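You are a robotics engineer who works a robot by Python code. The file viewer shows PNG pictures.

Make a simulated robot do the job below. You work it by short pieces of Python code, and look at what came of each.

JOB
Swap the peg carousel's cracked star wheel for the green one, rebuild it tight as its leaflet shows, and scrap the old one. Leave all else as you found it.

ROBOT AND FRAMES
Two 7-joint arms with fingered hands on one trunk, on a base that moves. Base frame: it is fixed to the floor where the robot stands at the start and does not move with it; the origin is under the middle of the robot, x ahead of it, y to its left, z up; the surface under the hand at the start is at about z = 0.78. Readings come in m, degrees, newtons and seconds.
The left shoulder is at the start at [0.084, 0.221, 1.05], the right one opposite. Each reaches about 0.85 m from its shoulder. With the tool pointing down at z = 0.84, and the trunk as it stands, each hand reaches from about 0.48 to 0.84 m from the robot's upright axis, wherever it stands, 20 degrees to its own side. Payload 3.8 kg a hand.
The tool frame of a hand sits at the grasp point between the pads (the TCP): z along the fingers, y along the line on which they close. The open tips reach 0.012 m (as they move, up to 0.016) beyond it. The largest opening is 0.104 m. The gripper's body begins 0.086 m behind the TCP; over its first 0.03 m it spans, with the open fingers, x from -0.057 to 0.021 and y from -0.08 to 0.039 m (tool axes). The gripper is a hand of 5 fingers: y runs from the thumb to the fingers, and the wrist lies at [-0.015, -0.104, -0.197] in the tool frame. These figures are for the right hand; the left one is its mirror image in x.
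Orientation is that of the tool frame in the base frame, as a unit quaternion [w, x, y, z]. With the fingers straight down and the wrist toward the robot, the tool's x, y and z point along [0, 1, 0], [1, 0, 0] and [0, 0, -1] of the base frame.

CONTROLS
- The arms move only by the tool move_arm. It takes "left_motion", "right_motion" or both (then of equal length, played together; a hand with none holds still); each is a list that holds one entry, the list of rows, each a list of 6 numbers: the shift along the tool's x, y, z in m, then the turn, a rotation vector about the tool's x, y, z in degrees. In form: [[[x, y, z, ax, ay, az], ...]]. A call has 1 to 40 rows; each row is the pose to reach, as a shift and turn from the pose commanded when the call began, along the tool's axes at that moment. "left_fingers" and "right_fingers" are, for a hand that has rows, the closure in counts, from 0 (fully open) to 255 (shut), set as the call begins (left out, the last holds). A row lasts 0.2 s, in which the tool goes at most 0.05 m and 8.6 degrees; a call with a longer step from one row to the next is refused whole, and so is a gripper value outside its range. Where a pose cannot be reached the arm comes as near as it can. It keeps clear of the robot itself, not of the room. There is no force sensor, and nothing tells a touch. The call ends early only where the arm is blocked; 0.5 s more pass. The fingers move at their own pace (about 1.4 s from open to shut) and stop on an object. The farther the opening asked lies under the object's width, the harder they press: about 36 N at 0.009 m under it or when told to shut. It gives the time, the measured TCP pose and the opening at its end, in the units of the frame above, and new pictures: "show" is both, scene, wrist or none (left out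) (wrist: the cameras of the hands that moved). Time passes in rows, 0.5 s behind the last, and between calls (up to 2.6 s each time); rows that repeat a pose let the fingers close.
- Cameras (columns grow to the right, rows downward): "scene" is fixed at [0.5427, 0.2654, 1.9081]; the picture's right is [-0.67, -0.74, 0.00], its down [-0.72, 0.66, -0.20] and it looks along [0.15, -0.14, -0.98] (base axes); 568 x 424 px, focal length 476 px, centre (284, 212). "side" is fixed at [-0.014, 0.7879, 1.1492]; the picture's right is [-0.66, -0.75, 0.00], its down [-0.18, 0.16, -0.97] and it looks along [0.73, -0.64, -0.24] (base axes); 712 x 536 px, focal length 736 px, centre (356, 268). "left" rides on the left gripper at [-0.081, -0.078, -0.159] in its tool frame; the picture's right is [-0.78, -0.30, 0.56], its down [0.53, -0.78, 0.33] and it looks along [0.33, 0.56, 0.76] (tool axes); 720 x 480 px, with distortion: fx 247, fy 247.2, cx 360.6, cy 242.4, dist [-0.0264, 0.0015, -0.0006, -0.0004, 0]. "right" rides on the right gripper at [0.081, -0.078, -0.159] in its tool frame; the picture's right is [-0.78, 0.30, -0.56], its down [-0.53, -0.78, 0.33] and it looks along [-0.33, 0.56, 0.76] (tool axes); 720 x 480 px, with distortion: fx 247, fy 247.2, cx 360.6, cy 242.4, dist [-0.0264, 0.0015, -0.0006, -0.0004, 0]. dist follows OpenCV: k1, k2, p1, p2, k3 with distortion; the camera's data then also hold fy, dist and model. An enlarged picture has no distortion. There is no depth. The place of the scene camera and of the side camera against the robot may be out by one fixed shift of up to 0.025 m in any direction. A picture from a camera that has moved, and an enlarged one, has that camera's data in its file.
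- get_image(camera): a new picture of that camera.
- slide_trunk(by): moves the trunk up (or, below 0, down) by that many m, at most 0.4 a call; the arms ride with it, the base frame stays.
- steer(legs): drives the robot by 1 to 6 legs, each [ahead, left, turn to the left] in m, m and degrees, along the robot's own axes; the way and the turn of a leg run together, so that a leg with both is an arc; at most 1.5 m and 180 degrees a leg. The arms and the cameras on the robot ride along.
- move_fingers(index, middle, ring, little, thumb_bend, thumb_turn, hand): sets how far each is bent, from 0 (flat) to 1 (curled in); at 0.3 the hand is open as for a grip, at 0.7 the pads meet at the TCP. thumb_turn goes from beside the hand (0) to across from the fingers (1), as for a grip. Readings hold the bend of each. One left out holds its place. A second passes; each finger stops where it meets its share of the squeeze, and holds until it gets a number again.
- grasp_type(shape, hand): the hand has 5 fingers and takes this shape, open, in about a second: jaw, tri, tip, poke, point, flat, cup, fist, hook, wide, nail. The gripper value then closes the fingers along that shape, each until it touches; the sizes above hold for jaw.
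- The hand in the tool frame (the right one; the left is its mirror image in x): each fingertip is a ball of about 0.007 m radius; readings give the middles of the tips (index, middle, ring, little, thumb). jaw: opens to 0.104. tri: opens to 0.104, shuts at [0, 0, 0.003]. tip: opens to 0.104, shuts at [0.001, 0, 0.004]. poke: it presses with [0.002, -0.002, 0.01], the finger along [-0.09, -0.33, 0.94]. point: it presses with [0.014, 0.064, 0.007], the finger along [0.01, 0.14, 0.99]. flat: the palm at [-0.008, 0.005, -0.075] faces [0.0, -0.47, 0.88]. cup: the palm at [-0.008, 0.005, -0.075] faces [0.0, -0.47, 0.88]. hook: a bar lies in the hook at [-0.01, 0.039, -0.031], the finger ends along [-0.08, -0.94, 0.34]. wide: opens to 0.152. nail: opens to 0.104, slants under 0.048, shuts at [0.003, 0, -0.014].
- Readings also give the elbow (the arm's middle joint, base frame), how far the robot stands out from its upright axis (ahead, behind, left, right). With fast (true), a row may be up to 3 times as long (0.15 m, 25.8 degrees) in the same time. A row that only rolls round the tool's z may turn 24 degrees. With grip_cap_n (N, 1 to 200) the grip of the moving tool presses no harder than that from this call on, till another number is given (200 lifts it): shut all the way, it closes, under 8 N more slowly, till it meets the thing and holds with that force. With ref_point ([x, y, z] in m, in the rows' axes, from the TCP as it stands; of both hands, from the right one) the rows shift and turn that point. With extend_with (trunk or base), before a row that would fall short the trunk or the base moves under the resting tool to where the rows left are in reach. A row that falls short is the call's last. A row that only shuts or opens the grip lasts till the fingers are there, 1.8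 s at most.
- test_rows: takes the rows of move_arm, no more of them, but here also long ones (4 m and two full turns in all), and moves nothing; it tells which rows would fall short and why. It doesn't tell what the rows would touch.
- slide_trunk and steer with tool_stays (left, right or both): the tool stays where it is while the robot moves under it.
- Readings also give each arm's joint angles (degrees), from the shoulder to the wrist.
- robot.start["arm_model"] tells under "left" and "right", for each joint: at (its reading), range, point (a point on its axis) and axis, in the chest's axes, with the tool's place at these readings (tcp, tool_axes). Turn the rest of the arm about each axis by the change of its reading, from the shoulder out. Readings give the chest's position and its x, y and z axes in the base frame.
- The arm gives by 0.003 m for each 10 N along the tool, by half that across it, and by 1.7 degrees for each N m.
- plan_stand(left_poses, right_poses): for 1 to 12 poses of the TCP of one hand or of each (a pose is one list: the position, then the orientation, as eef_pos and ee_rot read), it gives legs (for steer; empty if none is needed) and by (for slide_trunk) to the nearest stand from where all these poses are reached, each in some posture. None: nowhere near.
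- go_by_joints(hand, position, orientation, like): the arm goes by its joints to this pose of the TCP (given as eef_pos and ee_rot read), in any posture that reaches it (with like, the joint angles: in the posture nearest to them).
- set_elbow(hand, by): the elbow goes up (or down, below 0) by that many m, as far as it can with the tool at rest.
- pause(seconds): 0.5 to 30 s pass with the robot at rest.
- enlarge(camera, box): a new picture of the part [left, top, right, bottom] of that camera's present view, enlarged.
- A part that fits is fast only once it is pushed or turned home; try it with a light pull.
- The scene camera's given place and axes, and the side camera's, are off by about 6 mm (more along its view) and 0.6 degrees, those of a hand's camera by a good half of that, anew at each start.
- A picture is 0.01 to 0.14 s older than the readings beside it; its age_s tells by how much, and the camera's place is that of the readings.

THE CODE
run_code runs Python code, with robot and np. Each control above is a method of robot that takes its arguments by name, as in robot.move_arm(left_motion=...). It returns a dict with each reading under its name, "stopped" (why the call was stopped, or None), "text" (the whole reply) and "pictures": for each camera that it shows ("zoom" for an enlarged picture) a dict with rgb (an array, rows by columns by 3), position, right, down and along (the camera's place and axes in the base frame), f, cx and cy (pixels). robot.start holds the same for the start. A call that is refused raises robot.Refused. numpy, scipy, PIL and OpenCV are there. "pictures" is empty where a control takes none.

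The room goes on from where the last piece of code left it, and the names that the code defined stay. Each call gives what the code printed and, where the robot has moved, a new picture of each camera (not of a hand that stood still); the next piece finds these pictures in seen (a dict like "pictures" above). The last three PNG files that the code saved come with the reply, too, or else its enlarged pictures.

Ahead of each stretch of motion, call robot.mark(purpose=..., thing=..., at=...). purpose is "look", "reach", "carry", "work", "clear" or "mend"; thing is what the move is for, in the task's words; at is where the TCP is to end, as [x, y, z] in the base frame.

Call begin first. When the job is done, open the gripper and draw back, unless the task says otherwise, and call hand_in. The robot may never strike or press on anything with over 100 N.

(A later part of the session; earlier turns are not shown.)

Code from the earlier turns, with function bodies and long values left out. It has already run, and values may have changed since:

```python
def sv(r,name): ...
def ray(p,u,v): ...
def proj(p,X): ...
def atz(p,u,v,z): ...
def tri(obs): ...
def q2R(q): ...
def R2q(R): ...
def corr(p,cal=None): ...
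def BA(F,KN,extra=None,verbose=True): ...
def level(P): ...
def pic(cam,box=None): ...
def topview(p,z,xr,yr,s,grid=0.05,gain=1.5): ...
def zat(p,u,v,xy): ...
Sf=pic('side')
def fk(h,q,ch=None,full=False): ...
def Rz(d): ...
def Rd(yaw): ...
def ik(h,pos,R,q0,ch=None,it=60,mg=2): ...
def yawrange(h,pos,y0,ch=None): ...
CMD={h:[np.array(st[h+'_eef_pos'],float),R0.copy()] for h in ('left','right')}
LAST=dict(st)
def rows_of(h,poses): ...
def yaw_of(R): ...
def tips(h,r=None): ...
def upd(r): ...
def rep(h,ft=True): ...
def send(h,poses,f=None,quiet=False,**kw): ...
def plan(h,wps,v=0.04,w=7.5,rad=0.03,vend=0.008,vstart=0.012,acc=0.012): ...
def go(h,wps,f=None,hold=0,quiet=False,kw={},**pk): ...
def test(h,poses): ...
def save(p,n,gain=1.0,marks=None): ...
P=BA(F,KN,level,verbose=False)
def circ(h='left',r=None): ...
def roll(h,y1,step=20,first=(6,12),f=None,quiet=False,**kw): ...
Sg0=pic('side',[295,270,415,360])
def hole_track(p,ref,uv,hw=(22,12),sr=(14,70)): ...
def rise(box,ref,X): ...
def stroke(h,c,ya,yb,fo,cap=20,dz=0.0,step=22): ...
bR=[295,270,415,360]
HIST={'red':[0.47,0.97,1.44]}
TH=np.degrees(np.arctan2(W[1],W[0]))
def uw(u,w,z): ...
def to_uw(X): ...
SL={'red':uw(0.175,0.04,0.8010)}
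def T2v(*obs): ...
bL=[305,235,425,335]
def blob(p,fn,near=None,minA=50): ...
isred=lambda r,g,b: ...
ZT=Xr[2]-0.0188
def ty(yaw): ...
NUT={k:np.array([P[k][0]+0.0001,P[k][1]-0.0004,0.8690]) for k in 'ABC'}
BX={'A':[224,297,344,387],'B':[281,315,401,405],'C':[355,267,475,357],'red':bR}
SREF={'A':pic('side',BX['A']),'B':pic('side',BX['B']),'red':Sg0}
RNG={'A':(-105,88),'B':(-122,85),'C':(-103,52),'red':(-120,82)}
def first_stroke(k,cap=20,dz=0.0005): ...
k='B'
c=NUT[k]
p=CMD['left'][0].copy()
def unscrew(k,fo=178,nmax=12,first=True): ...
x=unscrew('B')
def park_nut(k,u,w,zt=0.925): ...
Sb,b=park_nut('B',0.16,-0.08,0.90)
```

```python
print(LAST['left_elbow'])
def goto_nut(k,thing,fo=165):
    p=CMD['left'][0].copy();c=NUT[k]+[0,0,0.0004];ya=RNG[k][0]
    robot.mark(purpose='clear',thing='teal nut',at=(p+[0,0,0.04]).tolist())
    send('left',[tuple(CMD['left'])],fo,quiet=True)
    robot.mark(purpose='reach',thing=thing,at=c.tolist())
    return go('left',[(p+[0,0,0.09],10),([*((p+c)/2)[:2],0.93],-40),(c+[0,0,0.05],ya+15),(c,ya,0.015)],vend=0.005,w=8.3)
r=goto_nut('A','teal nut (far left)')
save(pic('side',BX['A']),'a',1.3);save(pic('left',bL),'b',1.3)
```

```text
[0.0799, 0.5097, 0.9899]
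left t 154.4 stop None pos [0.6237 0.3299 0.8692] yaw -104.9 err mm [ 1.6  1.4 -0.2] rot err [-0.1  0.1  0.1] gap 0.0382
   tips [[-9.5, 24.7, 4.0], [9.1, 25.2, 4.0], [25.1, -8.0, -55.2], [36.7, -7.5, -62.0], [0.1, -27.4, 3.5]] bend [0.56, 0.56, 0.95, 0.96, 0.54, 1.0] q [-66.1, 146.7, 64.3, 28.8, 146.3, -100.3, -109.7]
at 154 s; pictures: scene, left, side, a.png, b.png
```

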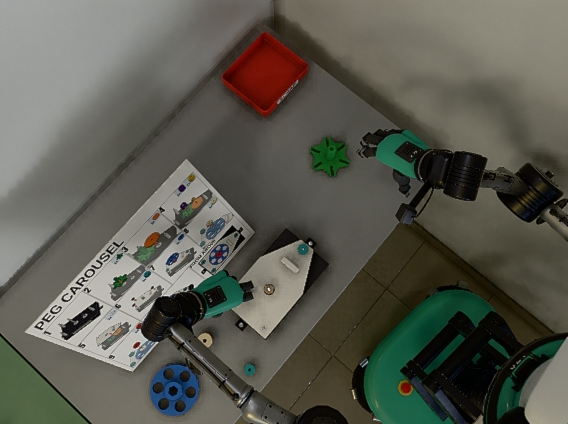

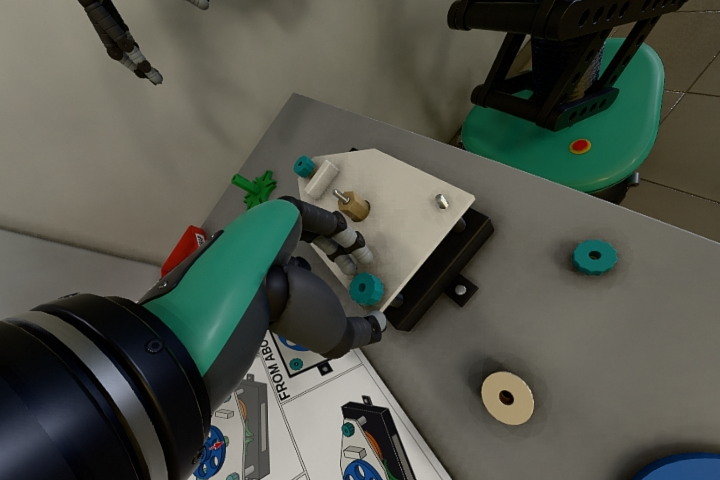

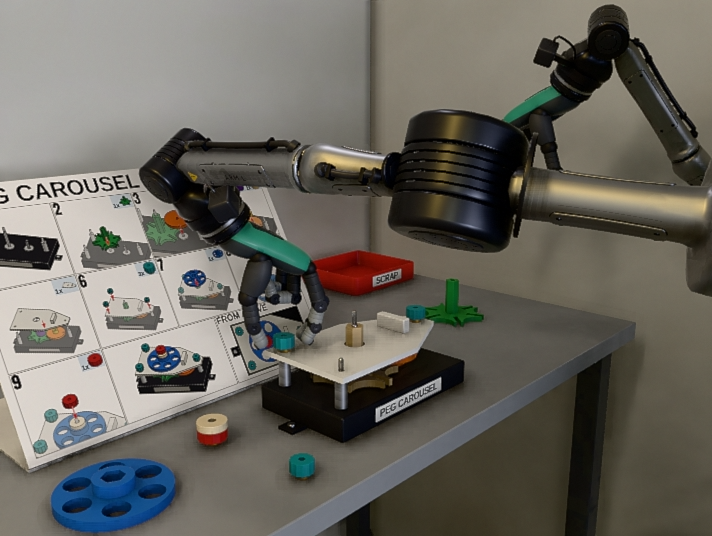

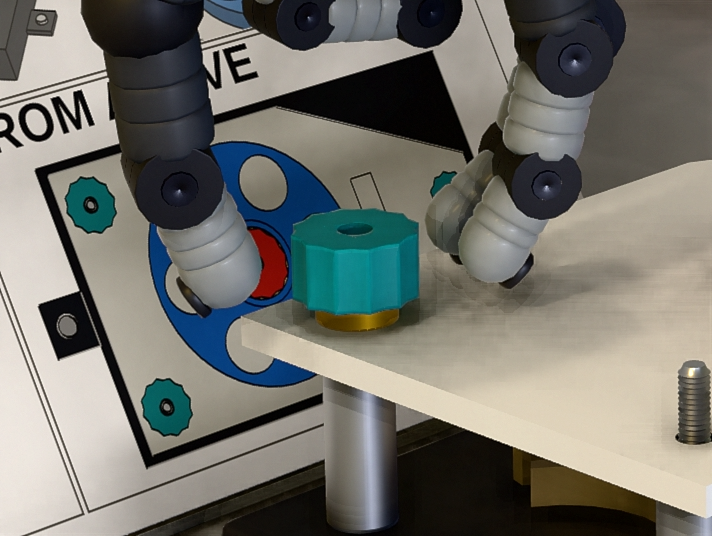

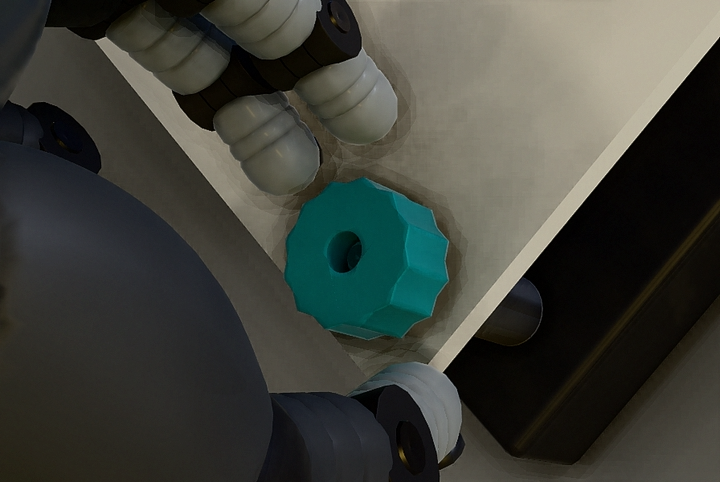

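```python
k='A'
robot.mark(purpose='work',thing='unscrew the teal nut',at=NUT[k].tolist())
RNG['A']=(-105,86)
r=first_stroke(k);x=rise(BX[k],SREF[k],P[k]);HIST[k]=[x[0]];print(x[:3])
RNG['A']=(-102,86)
if not r['stopped'] and 0.35<x[0]<0.65: x=unscrew('A',first=False)
save(x[3],'a',1.3);save(pic('left',bL),'b',1.3)
```

```text
left t 158.6 stop None pos [0.6238 0.3277 0.8692] yaw 86.1 err mm [ 1.7 -0.8 -0.7] rot err [ 0.3 -0.2  0.1] gap 0.0165
   tips [[-9.1, 13.2, 3.5], [9.7, 14.0, 2.3], [24.1, -3.8, -64.5], [36.5, -5.2, -70.9], [1.4, -16.3, 2.3]] bend [0.66, 0.65, 1.0, 1.0, 0.62, 1.0] q [-48.7, 144.8, 51.0, 78.6, 84.1, -92.5, 122.3]
(np.float64(0.48), np.float64(0.3), 0.85)
left t 166.0 stop None pos [0.6238 0.3277 0.8699] yaw 86.0 err mm [ 1.7 -0.8 -1.1] rot err [ 0.2 -0.2 -0. ] gap 0.0168
   tips [[-8.6, 14.9, 3.6], [8.7, 15.1, 3.0], [25.0, -4.9, -64.7], [37.0, -4.8, -71.0], [0.0, -16.2, 2.1]] bend [0.65, 0.65, 1.0, 1.0, 0.63, 1.0] q [-47.3, 144.6, 50.6, 79.3, 84.7, -92.8, 122.2]
(np.float64(1.01), np.float64(0.2), 0.89)
left t 173.4 stop None pos [0.6239 0.3283 0.8722] yaw 86.1 err mm [ 1.8 -0.2  0.7] rot err [ 0.3 -0.6  0.1] gap 0.0161
   tips [[-9.0, 14.3, 3.9], [9.2, 15.9, 3.6], [25.3, -4.7, -65.1], [37.5, -4.7, -70.4], [-0.1, -17.1, 2.5]] bend [0.65, 0.65, 1.0, 1.0, 0.62, 1.0] q [-47.4, 144.2, 51.3, 79.7, 84.0, -93.3, 122.5]
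(np.float64(1.51), np.float64(0.1), 0.85)
left t 180.8 stop None pos [0.6233 0.329  0.8711] yaw 85.9 err mm [ 1.2  0.5 -0.9] rot err [ 0.1 -0.2 -0.1] gap 0.015
   tips [[-9.7, 13.3, 2.6], [8.9, 14.1, 3.5], [25.1, -4.6, -65.3], [37.3, -6.2, -70.2], [-0.6, -17.0, 2.8]] bend [0.66, 0.65, 1.0, 1.0, 0.63, 1.0] q [-47.9, 144.2, 51.5, 79.3, 84.0, -93.1, 122.0]
(np.float64(2.01), np.float64(0.0), 0.92)
left t 187.6 stop None pos [0.6229 0.3286 0.8725] yaw 86.0 err mm [ 0.8  0.1 -0. ] rot err [ 0.1 -0.2 -0. ] gap 0.0154
   tips [[-9.4, 13.8, 3.0], [8.6, 14.7, 3.7], [25.5, -4.1, -65.6], [37.0, -5.8, -69.5], [-0.2, -17.1, 3.2]] bend [0.65, 0.64, 1.0, 1.0, 0.63, 1.0] q [-46.4, 145.4, 48.5, 79.2, 86.1, -91.5, 122.2]
(np.float64(2.47), np.float64(-0.2), 0.87)
left t 194.8 stop None pos [0.6236 0.3273 0.8732] yaw 85.9 err mm [ 1.5 -1.2 -1. ] rot err [ 0.1 -0.2 -0.1] gap 0.0161
   tips [[-8.1, 14.0, 4.6], [10.2, 15.0, 2.9], [25.0, -4.5, -65.1], [37.2, -4.7, -70.0], [0.0, -15.4, 2.4]] bend [0.65, 0.65, 1.0, 1.0, 0.63, 1.0] q [-47.0, 144.3, 51.3, 79.3, 84.5, -93.4, 121.8]
(np.float64(3.02), np.float64(-0.2), 0.9)
left t 201.6 stop None pos [0.6224 0.328  0.873 ] yaw 86.0 err mm [ 0.3 -0.5 -1.7] rot err [ 0.2 -0.4 -0. ] gap 0.0146
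   tips [[-8.9, 14.1, 4.2], [8.1, 14.9, 4.8], [25.5, -4.5, -65.8], [36.4, -6.8, -71.3], [-0.1, -16.4, 2.6]] bend [0.65, 0.64, 1.0, 1.0, 0.63, 1.0] q [-47.6, 145.0, 50.1, 78.9, 85.0, -92.2, 122.2]
(np.float64(3.49), np.float64(-0.1), 0.87)
left t 208.5 stop None pos [0.623  0.3285 0.8759] yaw 85.9 err mm [0.9 0.  0.7] rot err [ 0.2 -0.1 -0.1] gap 0.0169
   tips [[-9.0, 13.9, 2.7], [7.8, 14.8, 4.1], [26.2, -3.5, -64.8], [37.4, -5.1, -69.7], [-0.6, -15.6, 2.0]] bend [0.65, 0.64, 1.0, 1.0, 0.62, 1.0] q [-46.8, 145.2, 49.5, 78.8, 85.6, -92.3, 121.7]
(np.float64(5.41), np.float64(-1.6), 0.88)
at 209 s; pictures: scene, left, side, a.png, b.png
```

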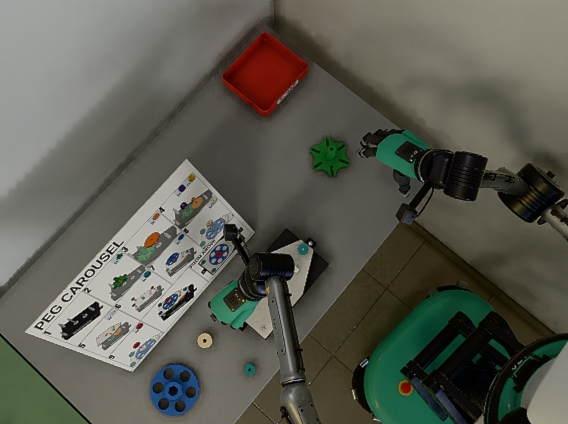

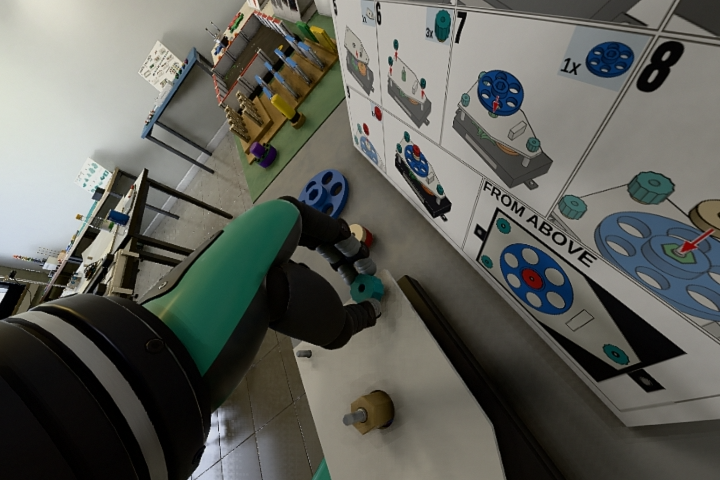

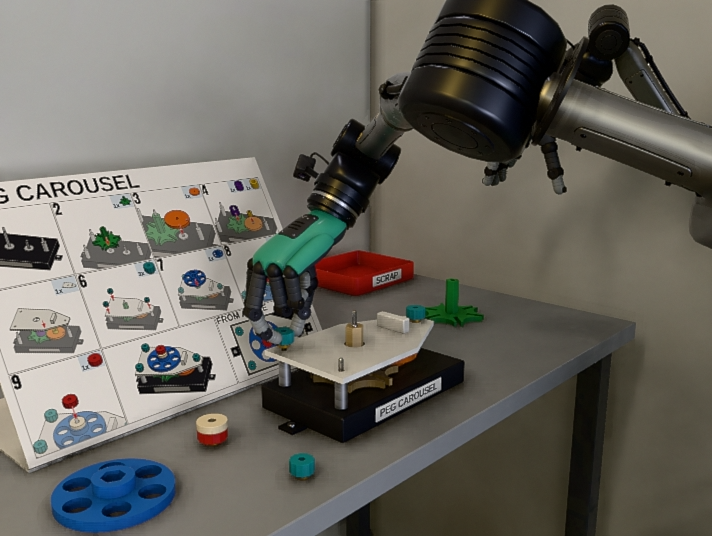

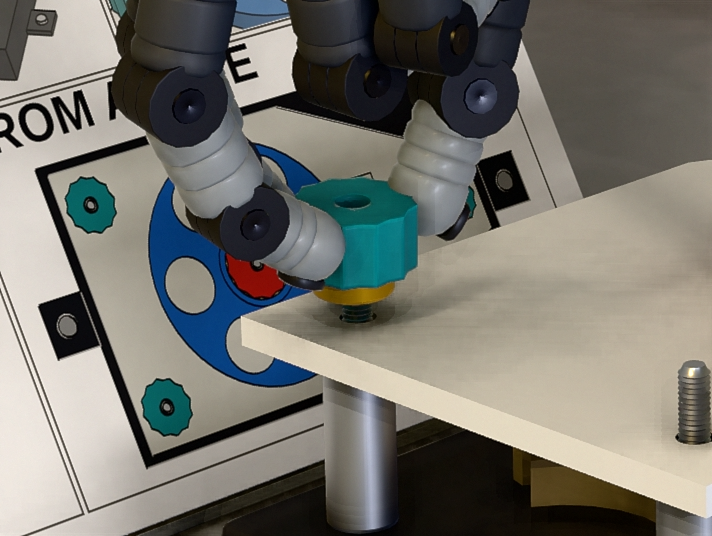

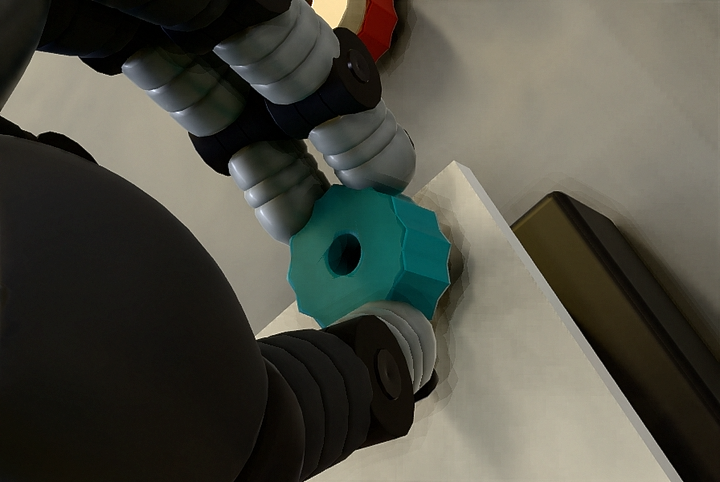

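```python
Sb,b=park_nut('A',0.215,-0.08,0.905);save(Sb,'a',1.3)
p=CMD['left'][0].copy();c=NUT['C']
for ys in ((-60,-90,-100,-104),(0,30,40,50,60,70)):
    test('left',[(p+[0,0,0.1],Rd(20)),(c+[0,0,.05],Rd(-30))]+[(c,Rd(y)) for y in ys])
```

```text
left t 212.1 stop None pos [0.4806 0.4599 0.7975] yaw 20.1 err mm [-0.7  1.3 -0.2] rot err [0.1 0.1 0.1] gap 0.0187
   tips [[-8.7, 15.7, 3.1], [8.8, 14.5, 2.8], [26.2, -3.5, -64.8], [37.4, -5.1, -69.7], [-1.9, -16.4, 2.4]] bend [0.64, 0.64, 1.0, 1.0, 0.62, 1.0] q [-23.8, 72.1, 37.8, 118.6, 53.2, -65.6, 41.2]
every row is in reach
left fingertips at the last pose, as now bent (base frame): [[0.588, 0.128, 0.866], [0.605, 0.124, 0.866], [0.625, 0.138, 0.934], [0.637, 0.137, 0.939], [0.601, 0.157, 0.867]]
every row is in reach
left fingertips at the last pose, as now bent (base frame): [[0.612, 0.152, 0.866], [0.596, 0.158, 0.866], [0.575, 0.145, 0.934], [0.563, 0.149, 0.939], [0.596, 0.125, 0.867]]
at 212 s; pictures: scene, left, side, a.png
```

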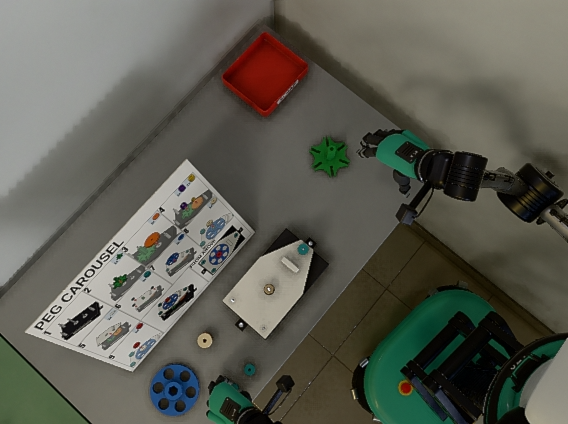

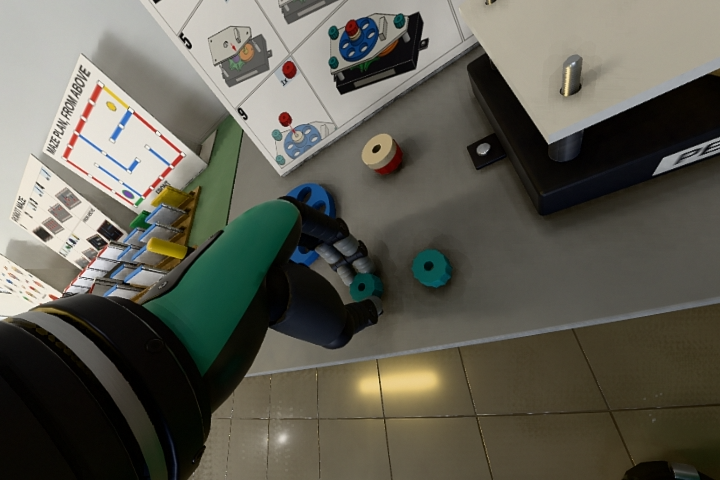

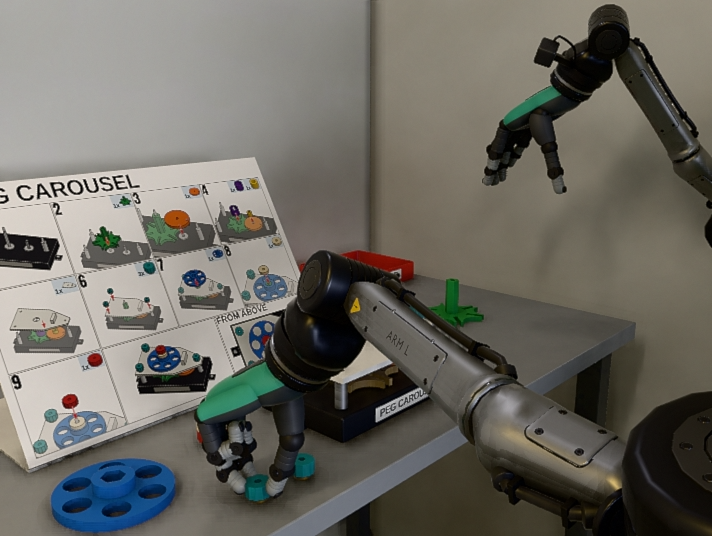

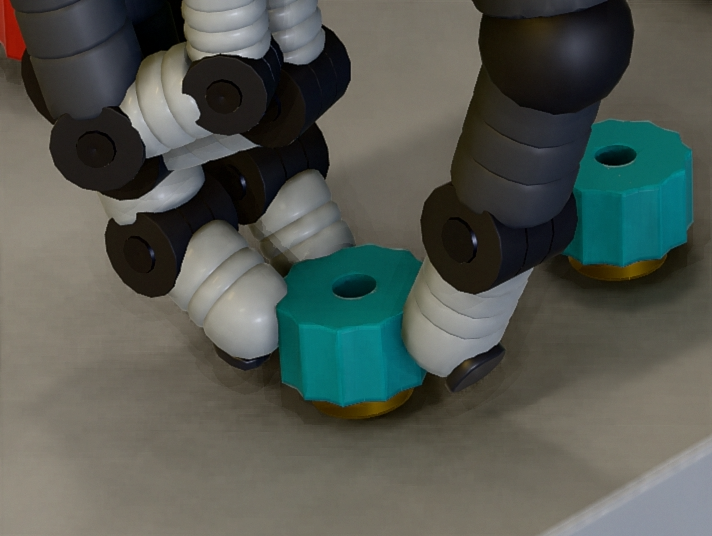

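```python
RNG['C']=(-102,48);NUT['C'][2]=0.8698
p=CMD['left'][0].copy();c=NUT['C']+[0,0,0.0004];ya=RNG['C'][0]
robot.mark(purpose='clear',thing='teal nut',at=(p+[0,0,0.04]).tolist())
send('left',[tuple(CMD['left'])],180,quiet=True)
robot.mark(purpose='reach',thing='teal nut (right)',at=c.tolist())
r=go('left',[(p+[0,0,0.11],10),([*((p+c)/2)[:2],0.945],-40),(c+[0,0,0.06],ya+12),(c,ya,0.015)],vend=0.005,w=8.3)
save(pic('side',BX['C']),'a',1.3);save(pic('left',[280,210,460,360]),'b',1.3)
```

```text
left t 218.2 stop None pos [0.599  0.1398 0.8681] yaw -101.9 err mm [-0.4 -0.2 -2.1] rot err [0.1 0.2 0.1] gap 0.0323
   tips [[-8.6, 22.2, 3.3], [9.3, 21.4, 4.9], [24.8, -6.9, -54.4], [36.1, -7.5, -62.1], [-1.4, -22.3, 3.3]] bend [0.59, 0.58, 0.95, 0.96, 0.57, 1.0] q [-58.3, 145.6, 64.5, 66.1, 146.3, -74.1, -83.0]
at 218 s; pictures: scene, left, side, a.png, b.png
```

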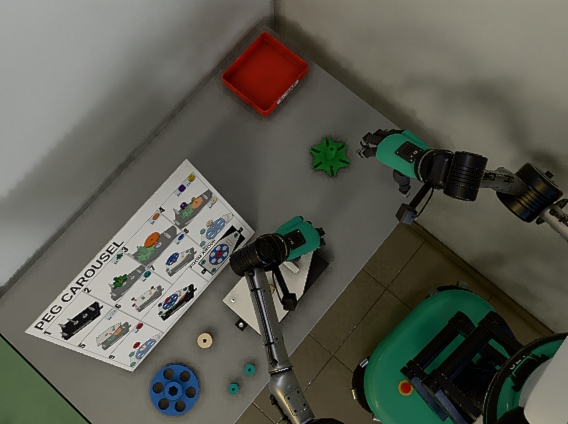

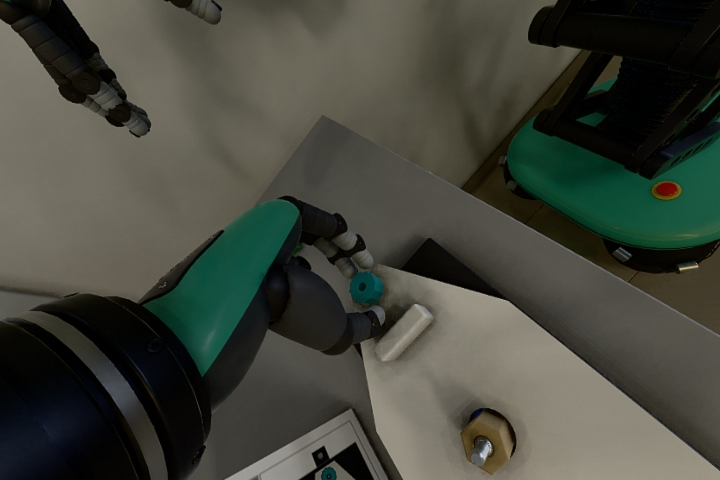

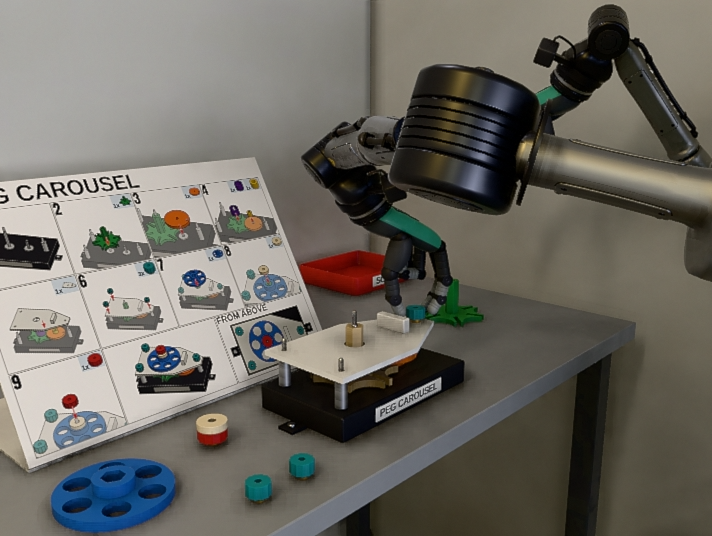

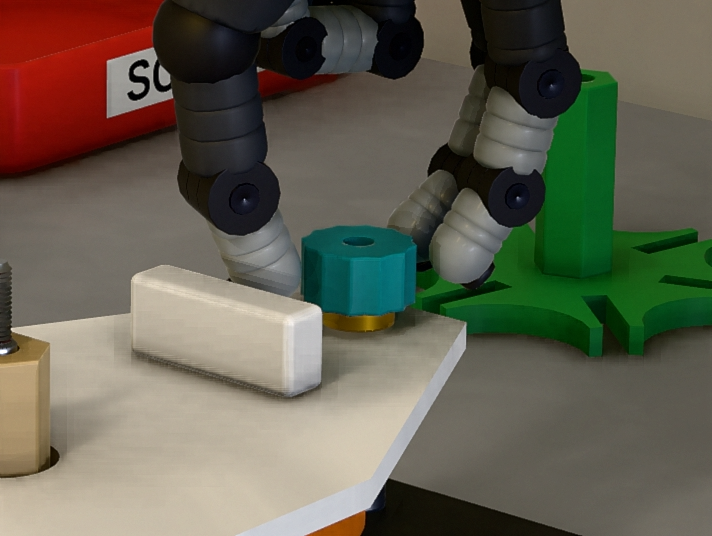

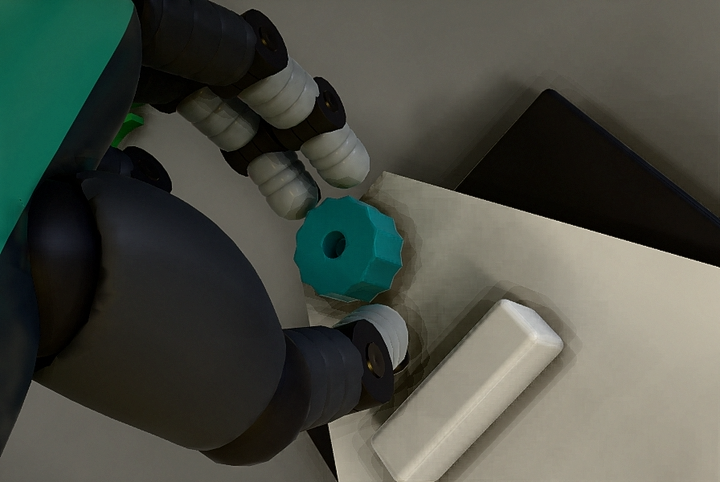

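```python
k='C';SREF['C']=pic('side',BX['C'])
robot.mark(purpose='work',thing='unscrew the teal nut',at=NUT[k].tolist())
r=first_stroke(k);x=rise(BX[k],SREF[k],P[k]);HIST[k]=[x[0]];print(x[:3])
save(x[3],'a',1.3);save(pic('left',[280,210,460,360]),'b',1.3)
```

```text
left t 221.8 stop None pos [0.5994 0.1398 0.8692] yaw 46.0 err mm [-0.  -0.2 -1.5] rot err [-0.  -0.4 -2. ] gap 0.0186
   tips [[-8.2, 14.9, 3.7], [10.6, 14.1, 2.9], [24.6, -4.5, -65.0], [37.0, -6.0, -70.9], [-0.5, -16.3, 2.2]] bend [0.65, 0.66, 1.0, 1.0, 0.62, 1.0] q [-66.0, 146.9, 82.4, 97.5, 61.7, -98.5, 108.2]
(np.float64(0.42), np.float64(0.4), 0.89)
at 222 s; pictures: scene, left, side, a.png, b.png
```

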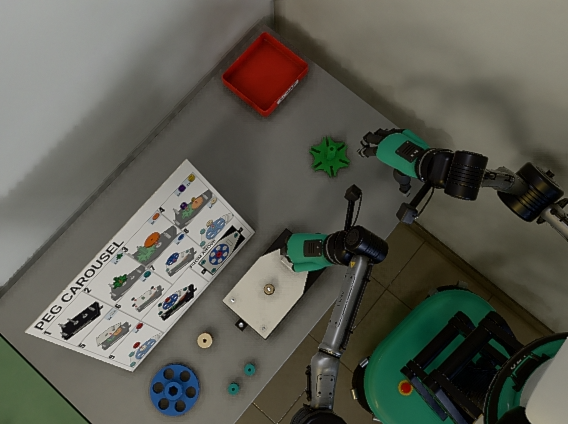

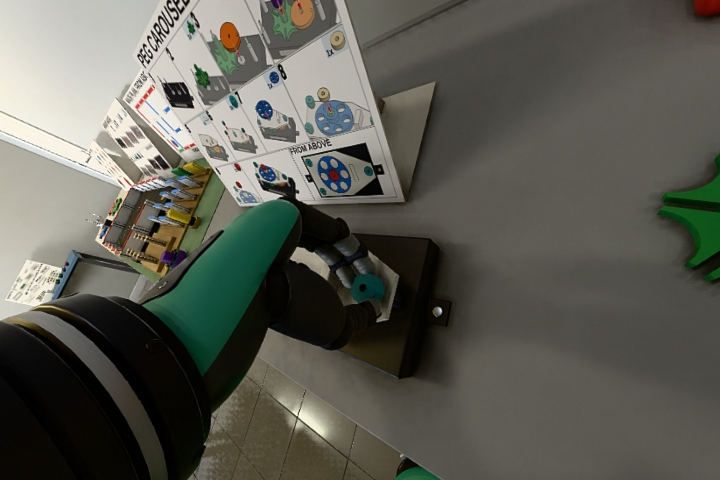

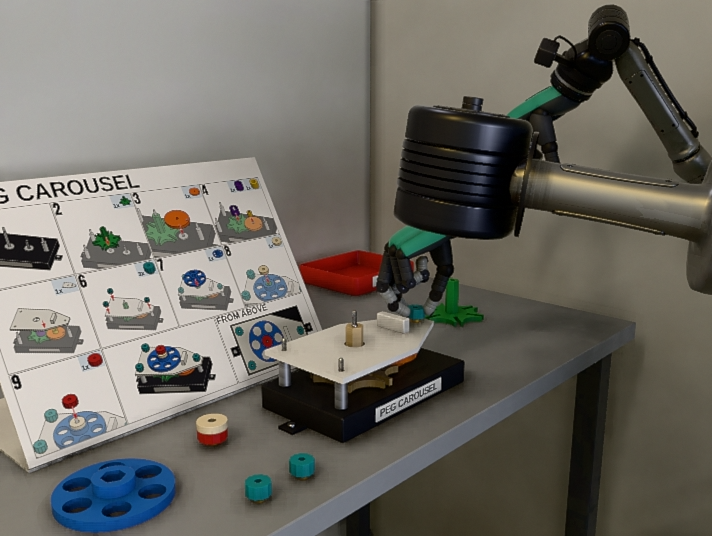

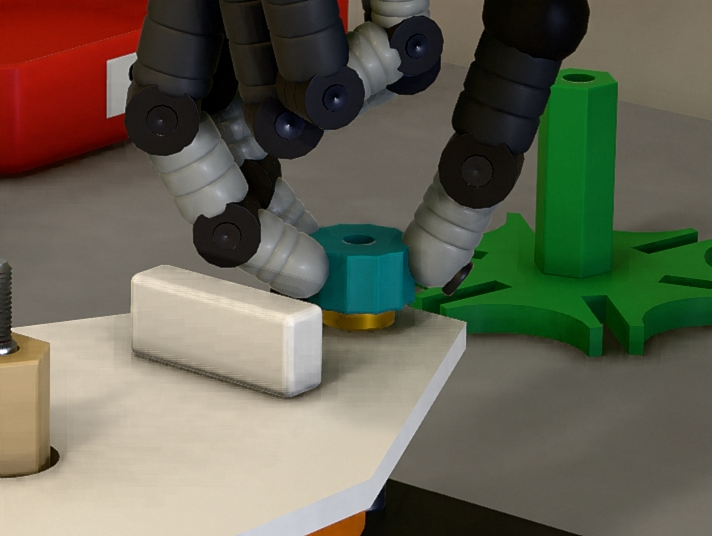

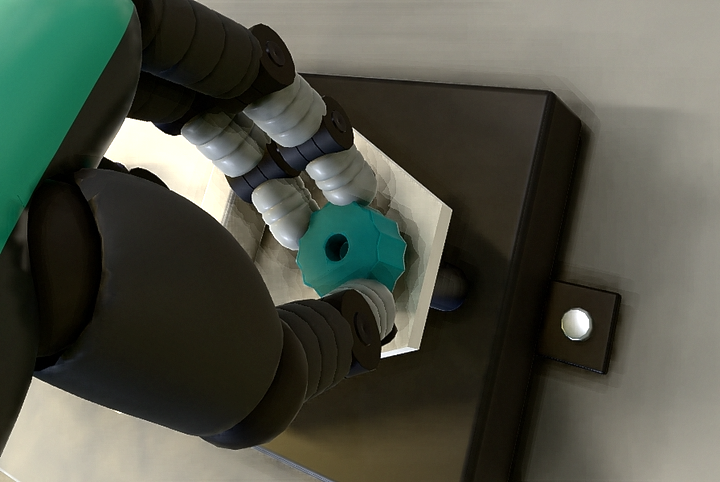

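```python
print(LAST['text'][:300])
RNG['C']=(-102,42)
x=unscrew('C',fo=190,nmax=2,first=False)
save(x[3],'a',1.3)
```

```text
time_s: 221.8
left_eef_pos: [0.5994, 0.1398, 0.8692]
left_ee_rot: [0.003, 0.375, 0.927, 0.001]
left_finger_gap: 0.0186
left_shape: tri
left_bend: [0.65, 0.66, 1.0, 1.0, 0.62, 1.0]
left_fingertips: [[-0.0082, 0.0149, 0.0037], [0.0106, 0.0141, 0.0029], [0.0246, -0.0045, -0.065], [0.037, -0.006, -0.070
left t 227.8 stop None pos [0.601  0.14   0.8719] yaw 40.1 err mm [ 1.6 -0.   0.2] rot err [-0.  -0.6 -2. ] gap 0.0177
   tips [[-10.1, 14.8, 2.8], [8.1, 14.6, 3.0], [25.8, -4.0, -65.8], [37.6, -6.0, -71.3], [-1.5, -16.2, 2.0]] bend [0.65, 0.65, 1.0, 1.0, 0.62, 1.0] q [-56.2, 146.8, 70.2, 99.7, 67.8, -88.0, 106.9]
(np.float64(0.72), np.float64(0.4), 0.88)
left t 233.8 stop None pos [0.5996 0.139  0.8706] yaw 39.7 err mm [ 0.2 -1.  -1.4] rot err [-0.2 -0.1 -2.3] gap 0.0155
   tips [[-7.9, 13.8, 3.8], [8.6, 14.4, 2.8], [24.8, -5.3, -64.3], [37.1, -6.2, -69.3], [0.0, -16.5, 2.9]] bend [0.64, 0.65, 1.0, 1.0, 0.64, 1.0] q [-56.1, 147.0, 70.1, 99.3, 68.3, -87.8, 106.3]
(np.float64(1.15), np.float64(0.3), 0.9)
at 234 s; pictures: scene, left, side, a.png
```

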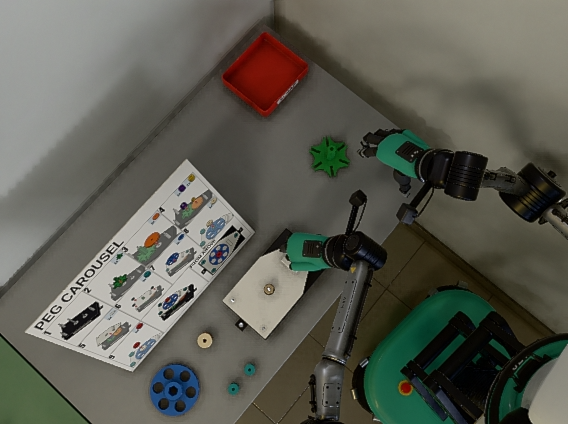

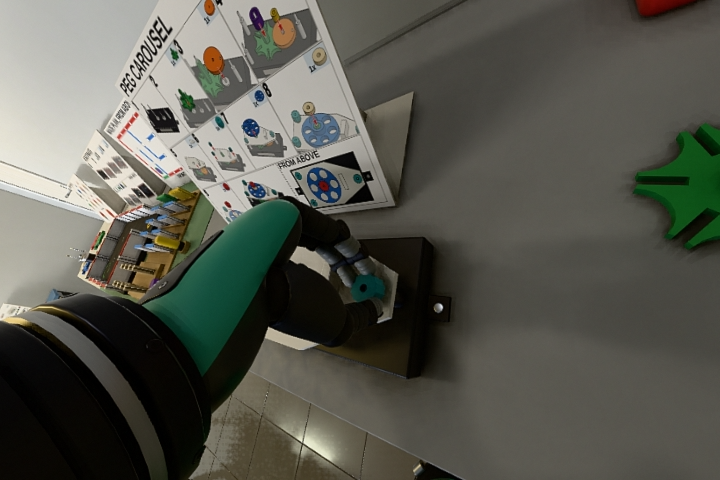

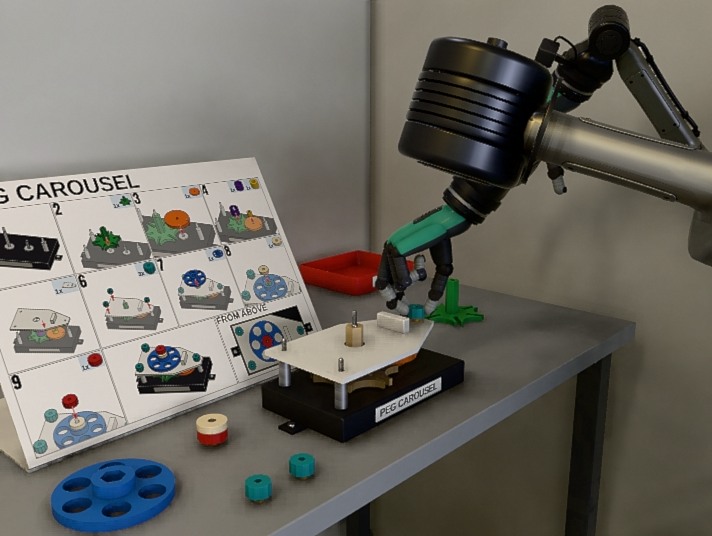

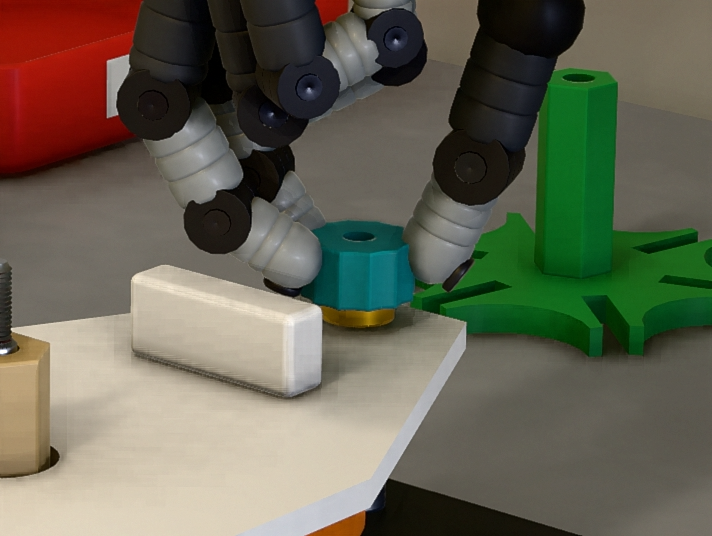

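```python
CMD['left'][1]=Rz(-2.1)@CMD['left'][1]
RNG['C']=(-103,42)
x=unscrew('C',fo=190,nmax=9,first=False)
save(x[3],'a',1.3);save(pic('left',bL),'b',1.3)
```

```text
left t 240.0 stop None pos [0.5998 0.1389 0.8723] yaw 41.8 err mm [ 0.4 -1.1 -0.2] rot err [-0.  -0.4 -0.2] gap 0.0169
   tips [[-7.8, 15.4, 2.9], [8.7, 13.7, 3.4], [24.2, -3.4, -66.1], [37.4, -5.8, -70.0], [-0.5, -16.0, 3.5]] bend [0.65, 0.65, 1.0, 1.0, 0.63, 1.0] q [-57.4, 146.9, 72.8, 99.0, 67.5, -90.9, 107.4]
(np.float64(1.58), np.float64(0.4), 0.89)
left t 246.1 stop None pos [0.5992 0.1397 0.8724] yaw 42.0 err mm [-0.2 -0.3 -0.5] rot err [-0.2 -0.7 -0. ] gap 0.0153
   tips [[-9.0, 13.6, 4.3], [8.7, 13.8, 3.6], [25.1, -3.7, -66.2], [37.3, -4.7, -70.7], [-2.5, -16.1, 2.9]] bend [0.64, 0.65, 1.0, 1.0, 0.63, 1.0] q [-58.1, 146.8, 72.9, 99.1, 66.9, -90.7, 107.8]
(np.float64(1.99), np.float64(0.2), 0.91)
left t 252.3 stop None pos [0.5989 0.1394 0.8728] yaw 42.2 err mm [-0.5 -0.6 -0.5] rot err [-0.2 -0.2  0.2] gap 0.0169
   tips [[-8.7, 13.7, 3.1], [8.8, 13.9, 3.5], [25.0, -4.1, -66.3], [36.9, -5.7, -71.0], [-2.6, -16.7, 2.8]] bend [0.65, 0.65, 1.0, 1.0, 0.62, 1.0] q [-58.9, 146.9, 73.4, 98.4, 66.9, -90.9, 107.3]
(np.float64(2.41), np.float64(0.6), 0.87)
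left t 258.3 stop None pos [0.6    0.1381 0.8734] yaw 41.8 err mm [ 0.6 -1.9 -1.5] rot err [-0.2 -0.3 -0.2] gap 0.0167
   tips [[-8.8, 13.7, 4.3], [9.6, 16.3, 2.9], [25.1, -3.6, -65.2], [36.6, -6.3, -70.8], [0.2, -16.1, 3.2]] bend [0.65, 0.64, 1.0, 1.0, 0.63, 1.0] q [-57.1, 146.9, 72.9, 99.0, 67.8, -90.8, 107.2]
(np.float64(2.77), np.float64(0.4), 0.86)
left t 264.7 stop None pos [0.6009 0.1382 0.8737] yaw 41.8 err mm [ 1.5 -1.8 -1.6] rot err [-0.3 -0.2 -0.2] gap 0.0158
   tips [[-9.8, 12.4, 4.8], [9.5, 15.9, 2.8], [24.9, -3.8, -65.7], [37.0, -4.9, -70.9], [-1.2, -17.8, 2.8]] bend [0.66, 0.64, 1.0, 1.0, 0.62, 1.0] q [-58.4, 147.1, 73.1, 98.5, 67.0, -90.6, 107.2]
(np.float64(3.18), np.float64(0.6), 0.88)
left t 271.1 stop None pos [0.6008 0.1401 0.874 ] yaw 42.1 err mm [ 1.4  0.1 -1.7] rot err [-0.4 -0.3  0.1] gap 0.0139
   tips [[-10.3, 13.4, 4.1], [9.5, 14.9, 2.7], [24.2, -4.0, -65.3], [36.6, -6.6, -71.5], [-1.3, -15.2, 2.6]] bend [0.65, 0.65, 1.0, 1.0, 0.63, 1.0] q [-57.3, 146.8, 73.0, 98.9, 67.8, -90.8, 107.4]
(np.float64(3.59), np.float64(0.4), 0.88)
left t 277.5 stop None pos [0.6011 0.1382 0.874 ] yaw 41.9 err mm [ 1.7 -1.8 -2.1] rot err [-0.3 -0.5 -0.1] gap 0.0174
   tips [[-8.0, 14.2, 2.5], [8.6, 14.3, 2.8], [24.7, -5.3, -66.1], [37.0, -6.0, -70.7], [0.1, -16.8, 1.9]] bend [0.65, 0.65, 1.0, 1.0, 0.62, 1.0] q [-58.5, 146.8, 73.3, 98.7, 66.8, -90.6, 107.3]
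(np.float64(4.01), np.float64(0.3), 0.91)
left t 283.6 stop None pos [0.599  0.1403 0.8771] yaw 42.1 err mm [-0.4  0.3  0.6] rot err [ 0.1 -0.4  0.1] gap 0.0155
   tips [[-8.5, 14.8, 3.1], [8.6, 14.1, 3.9], [25.1, -4.5, -64.6], [36.6, -5.1, -70.8], [-0.7, -15.4, 3.3]] bend [0.65, 0.64, 1.0, 1.0, 0.63, 1.0] q [-57.5, 146.9, 73.3, 98.7, 67.5, -91.4, 107.1]
(np.float64(6.34), np.float64(-3.4), 0.79)
at 284 s; pictures: scene, left, side, a.png, b.png
```

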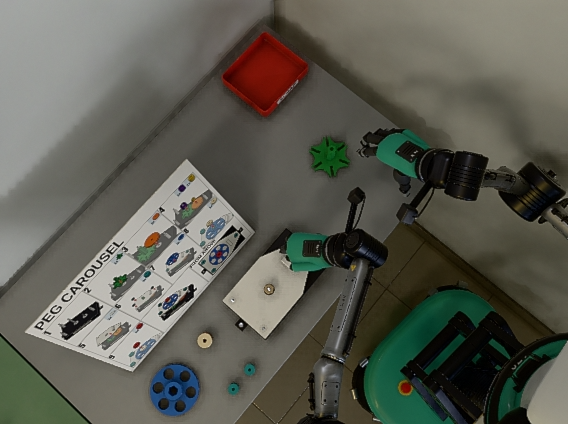

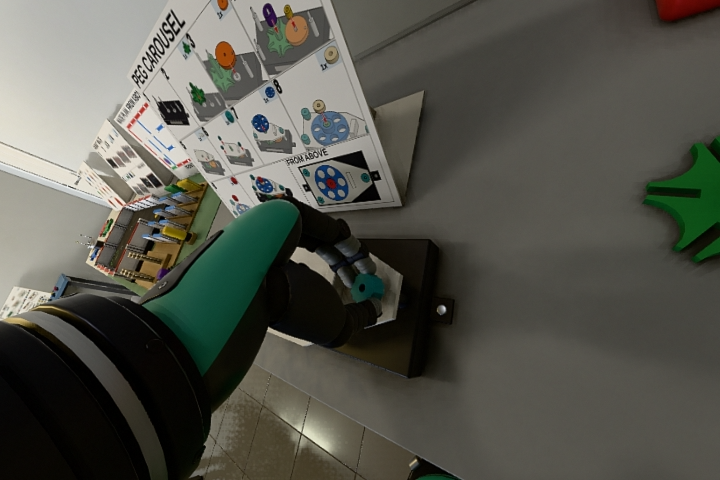

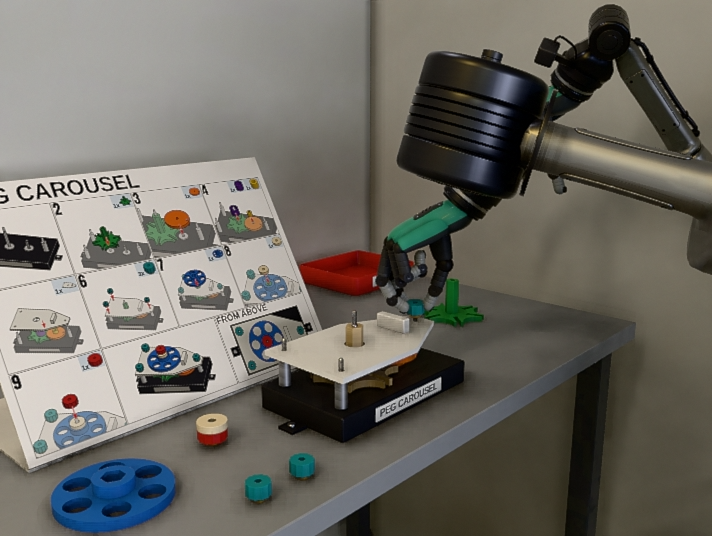

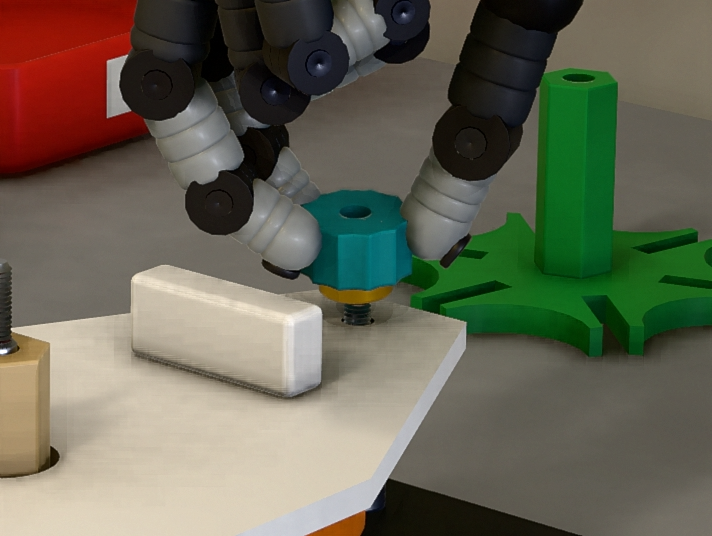

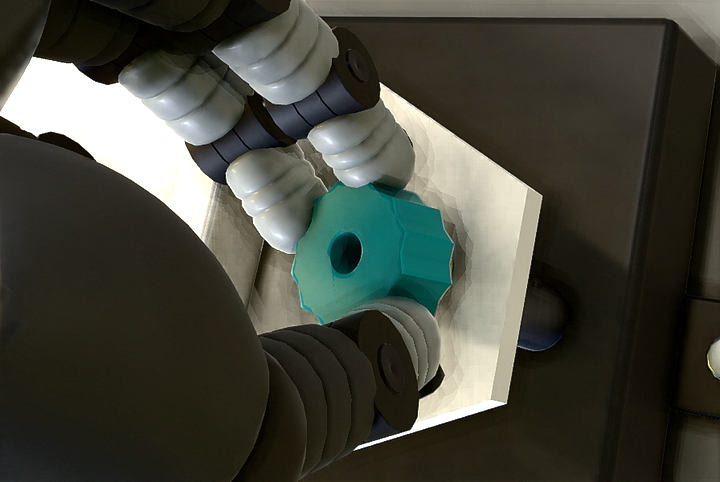

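```python
k='C';p=CMD['left'][0].copy();hb=p[2]-(0.8535+HIST[k][-1]/1000)
d=uw(0.27,-0.082,ZT+hb+0.0002);SL[k]=d.copy()
robot.mark(purpose='carry',thing='teal nut',at=d.tolist())
r=go('left',[(p+[0,0,0.045],36,0.014),([*(p+0.45*(d-p))[:2],0.94],28),(d+[0,0,0.07],21),(d,20,0.02)],vstart=0.005,vend=0.004,rad=0.025)
save(pic('left',bL),'a',1.3)
Tpl1=pic('scene',[205,220,365,340]);save(Tpl1,'b',1.3)
H=uw(-0.0694,0,0.8665)
for dz in (0.03,0.055,0.07):
    test('right',[(H+[0,-0.1,0.1],Rd(50)),(H+[0,0,0.05],Rd(TH+90)),(H,Rd(TH+90)),(H+[0,0,dz],Rd(TH+90)),(uw(-0.2,-0.03,0.8665+dz),Rd(TH+90)),(uw(-0.33,-0.045,0.8665+dz),Rd(TH+90)),(uw(-0.33,-0.045,0.80),Rd(TH+90))])
for y in (30,45,60):
    test('right',[(uw(-0.1,0,0.97),Rd(y)),(uw(0,0,0.96),Rd(y)),(uw(0,0,0.87),Rd(y))])
```

```text
left t 287.9 stop None pos [0.4738 0.5146 0.7992] yaw 20.1 err mm [0.9 1.6 1.1] rot err [-0.1  0.1  0.1] gap 0.0155
   tips [[-9.2, 14.4, 4.6], [8.9, 15.6, 4.7], [25.1, -4.5, -64.6], [36.6, -5.1, -70.8], [-0.7, -15.4, 3.3]] bend [0.64, 0.64, 1.0, 1.0, 0.64, 1.0] q [-44.5, 73.7, 55.8, 111.4, 61.1, -56.7, 33.8]
every row is in reach
right fingertips at the last pose, as now bent (base frame): [[0.566, -0.022, 0.797], [0.583, -0.019, 0.796], [0.6, -0.017, 0.8], [0.615, -0.017, 0.819], [0.586, -0.137, 0.798]]
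every row is in reach
right fingertips at the last pose, as now bent (base frame): [[0.566, -0.022, 0.797], [0.583, -0.019, 0.796], [0.6, -0.017, 0.8], [0.615, -0.017, 0.819], [0.586, -0.137, 0.798]]
every row is in reach
right fingertips at the last pose, as now bent (base frame): [[0.566, -0.022, 0.797], [0.583, -0.019, 0.796], [0.6, -0.017, 0.8], [0.615, -0.017, 0.819], [0.586, -0.137, 0.798]]
every row is in reach
right fingertips at the last pose, as now bent (base frame): [[0.632, 0.288, 0.867], [0.642, 0.274, 0.866], [0.65, 0.259, 0.87], [0.656, 0.245, 0.889], [0.534, 0.225, 0.868]]
every row is in reach
right fingertips at the last pose, as now bent (base frame): [[0.622, 0.299, 0.867], [0.635, 0.288, 0.866], [0.647, 0.276, 0.87], [0.656, 0.264, 0.889], [0.543, 0.213, 0.868]]
every row is in reach
right fingertips at the last pose, as now bent (base frame): [[0.609, 0.307, 0.867], [0.624, 0.3, 0.866], [0.639, 0.291, 0.87], [0.651, 0.282, 0.889], [0.556, 0.203, 0.868]]
at 288 s; pictures: scene, left, side, a.png, b.png
```

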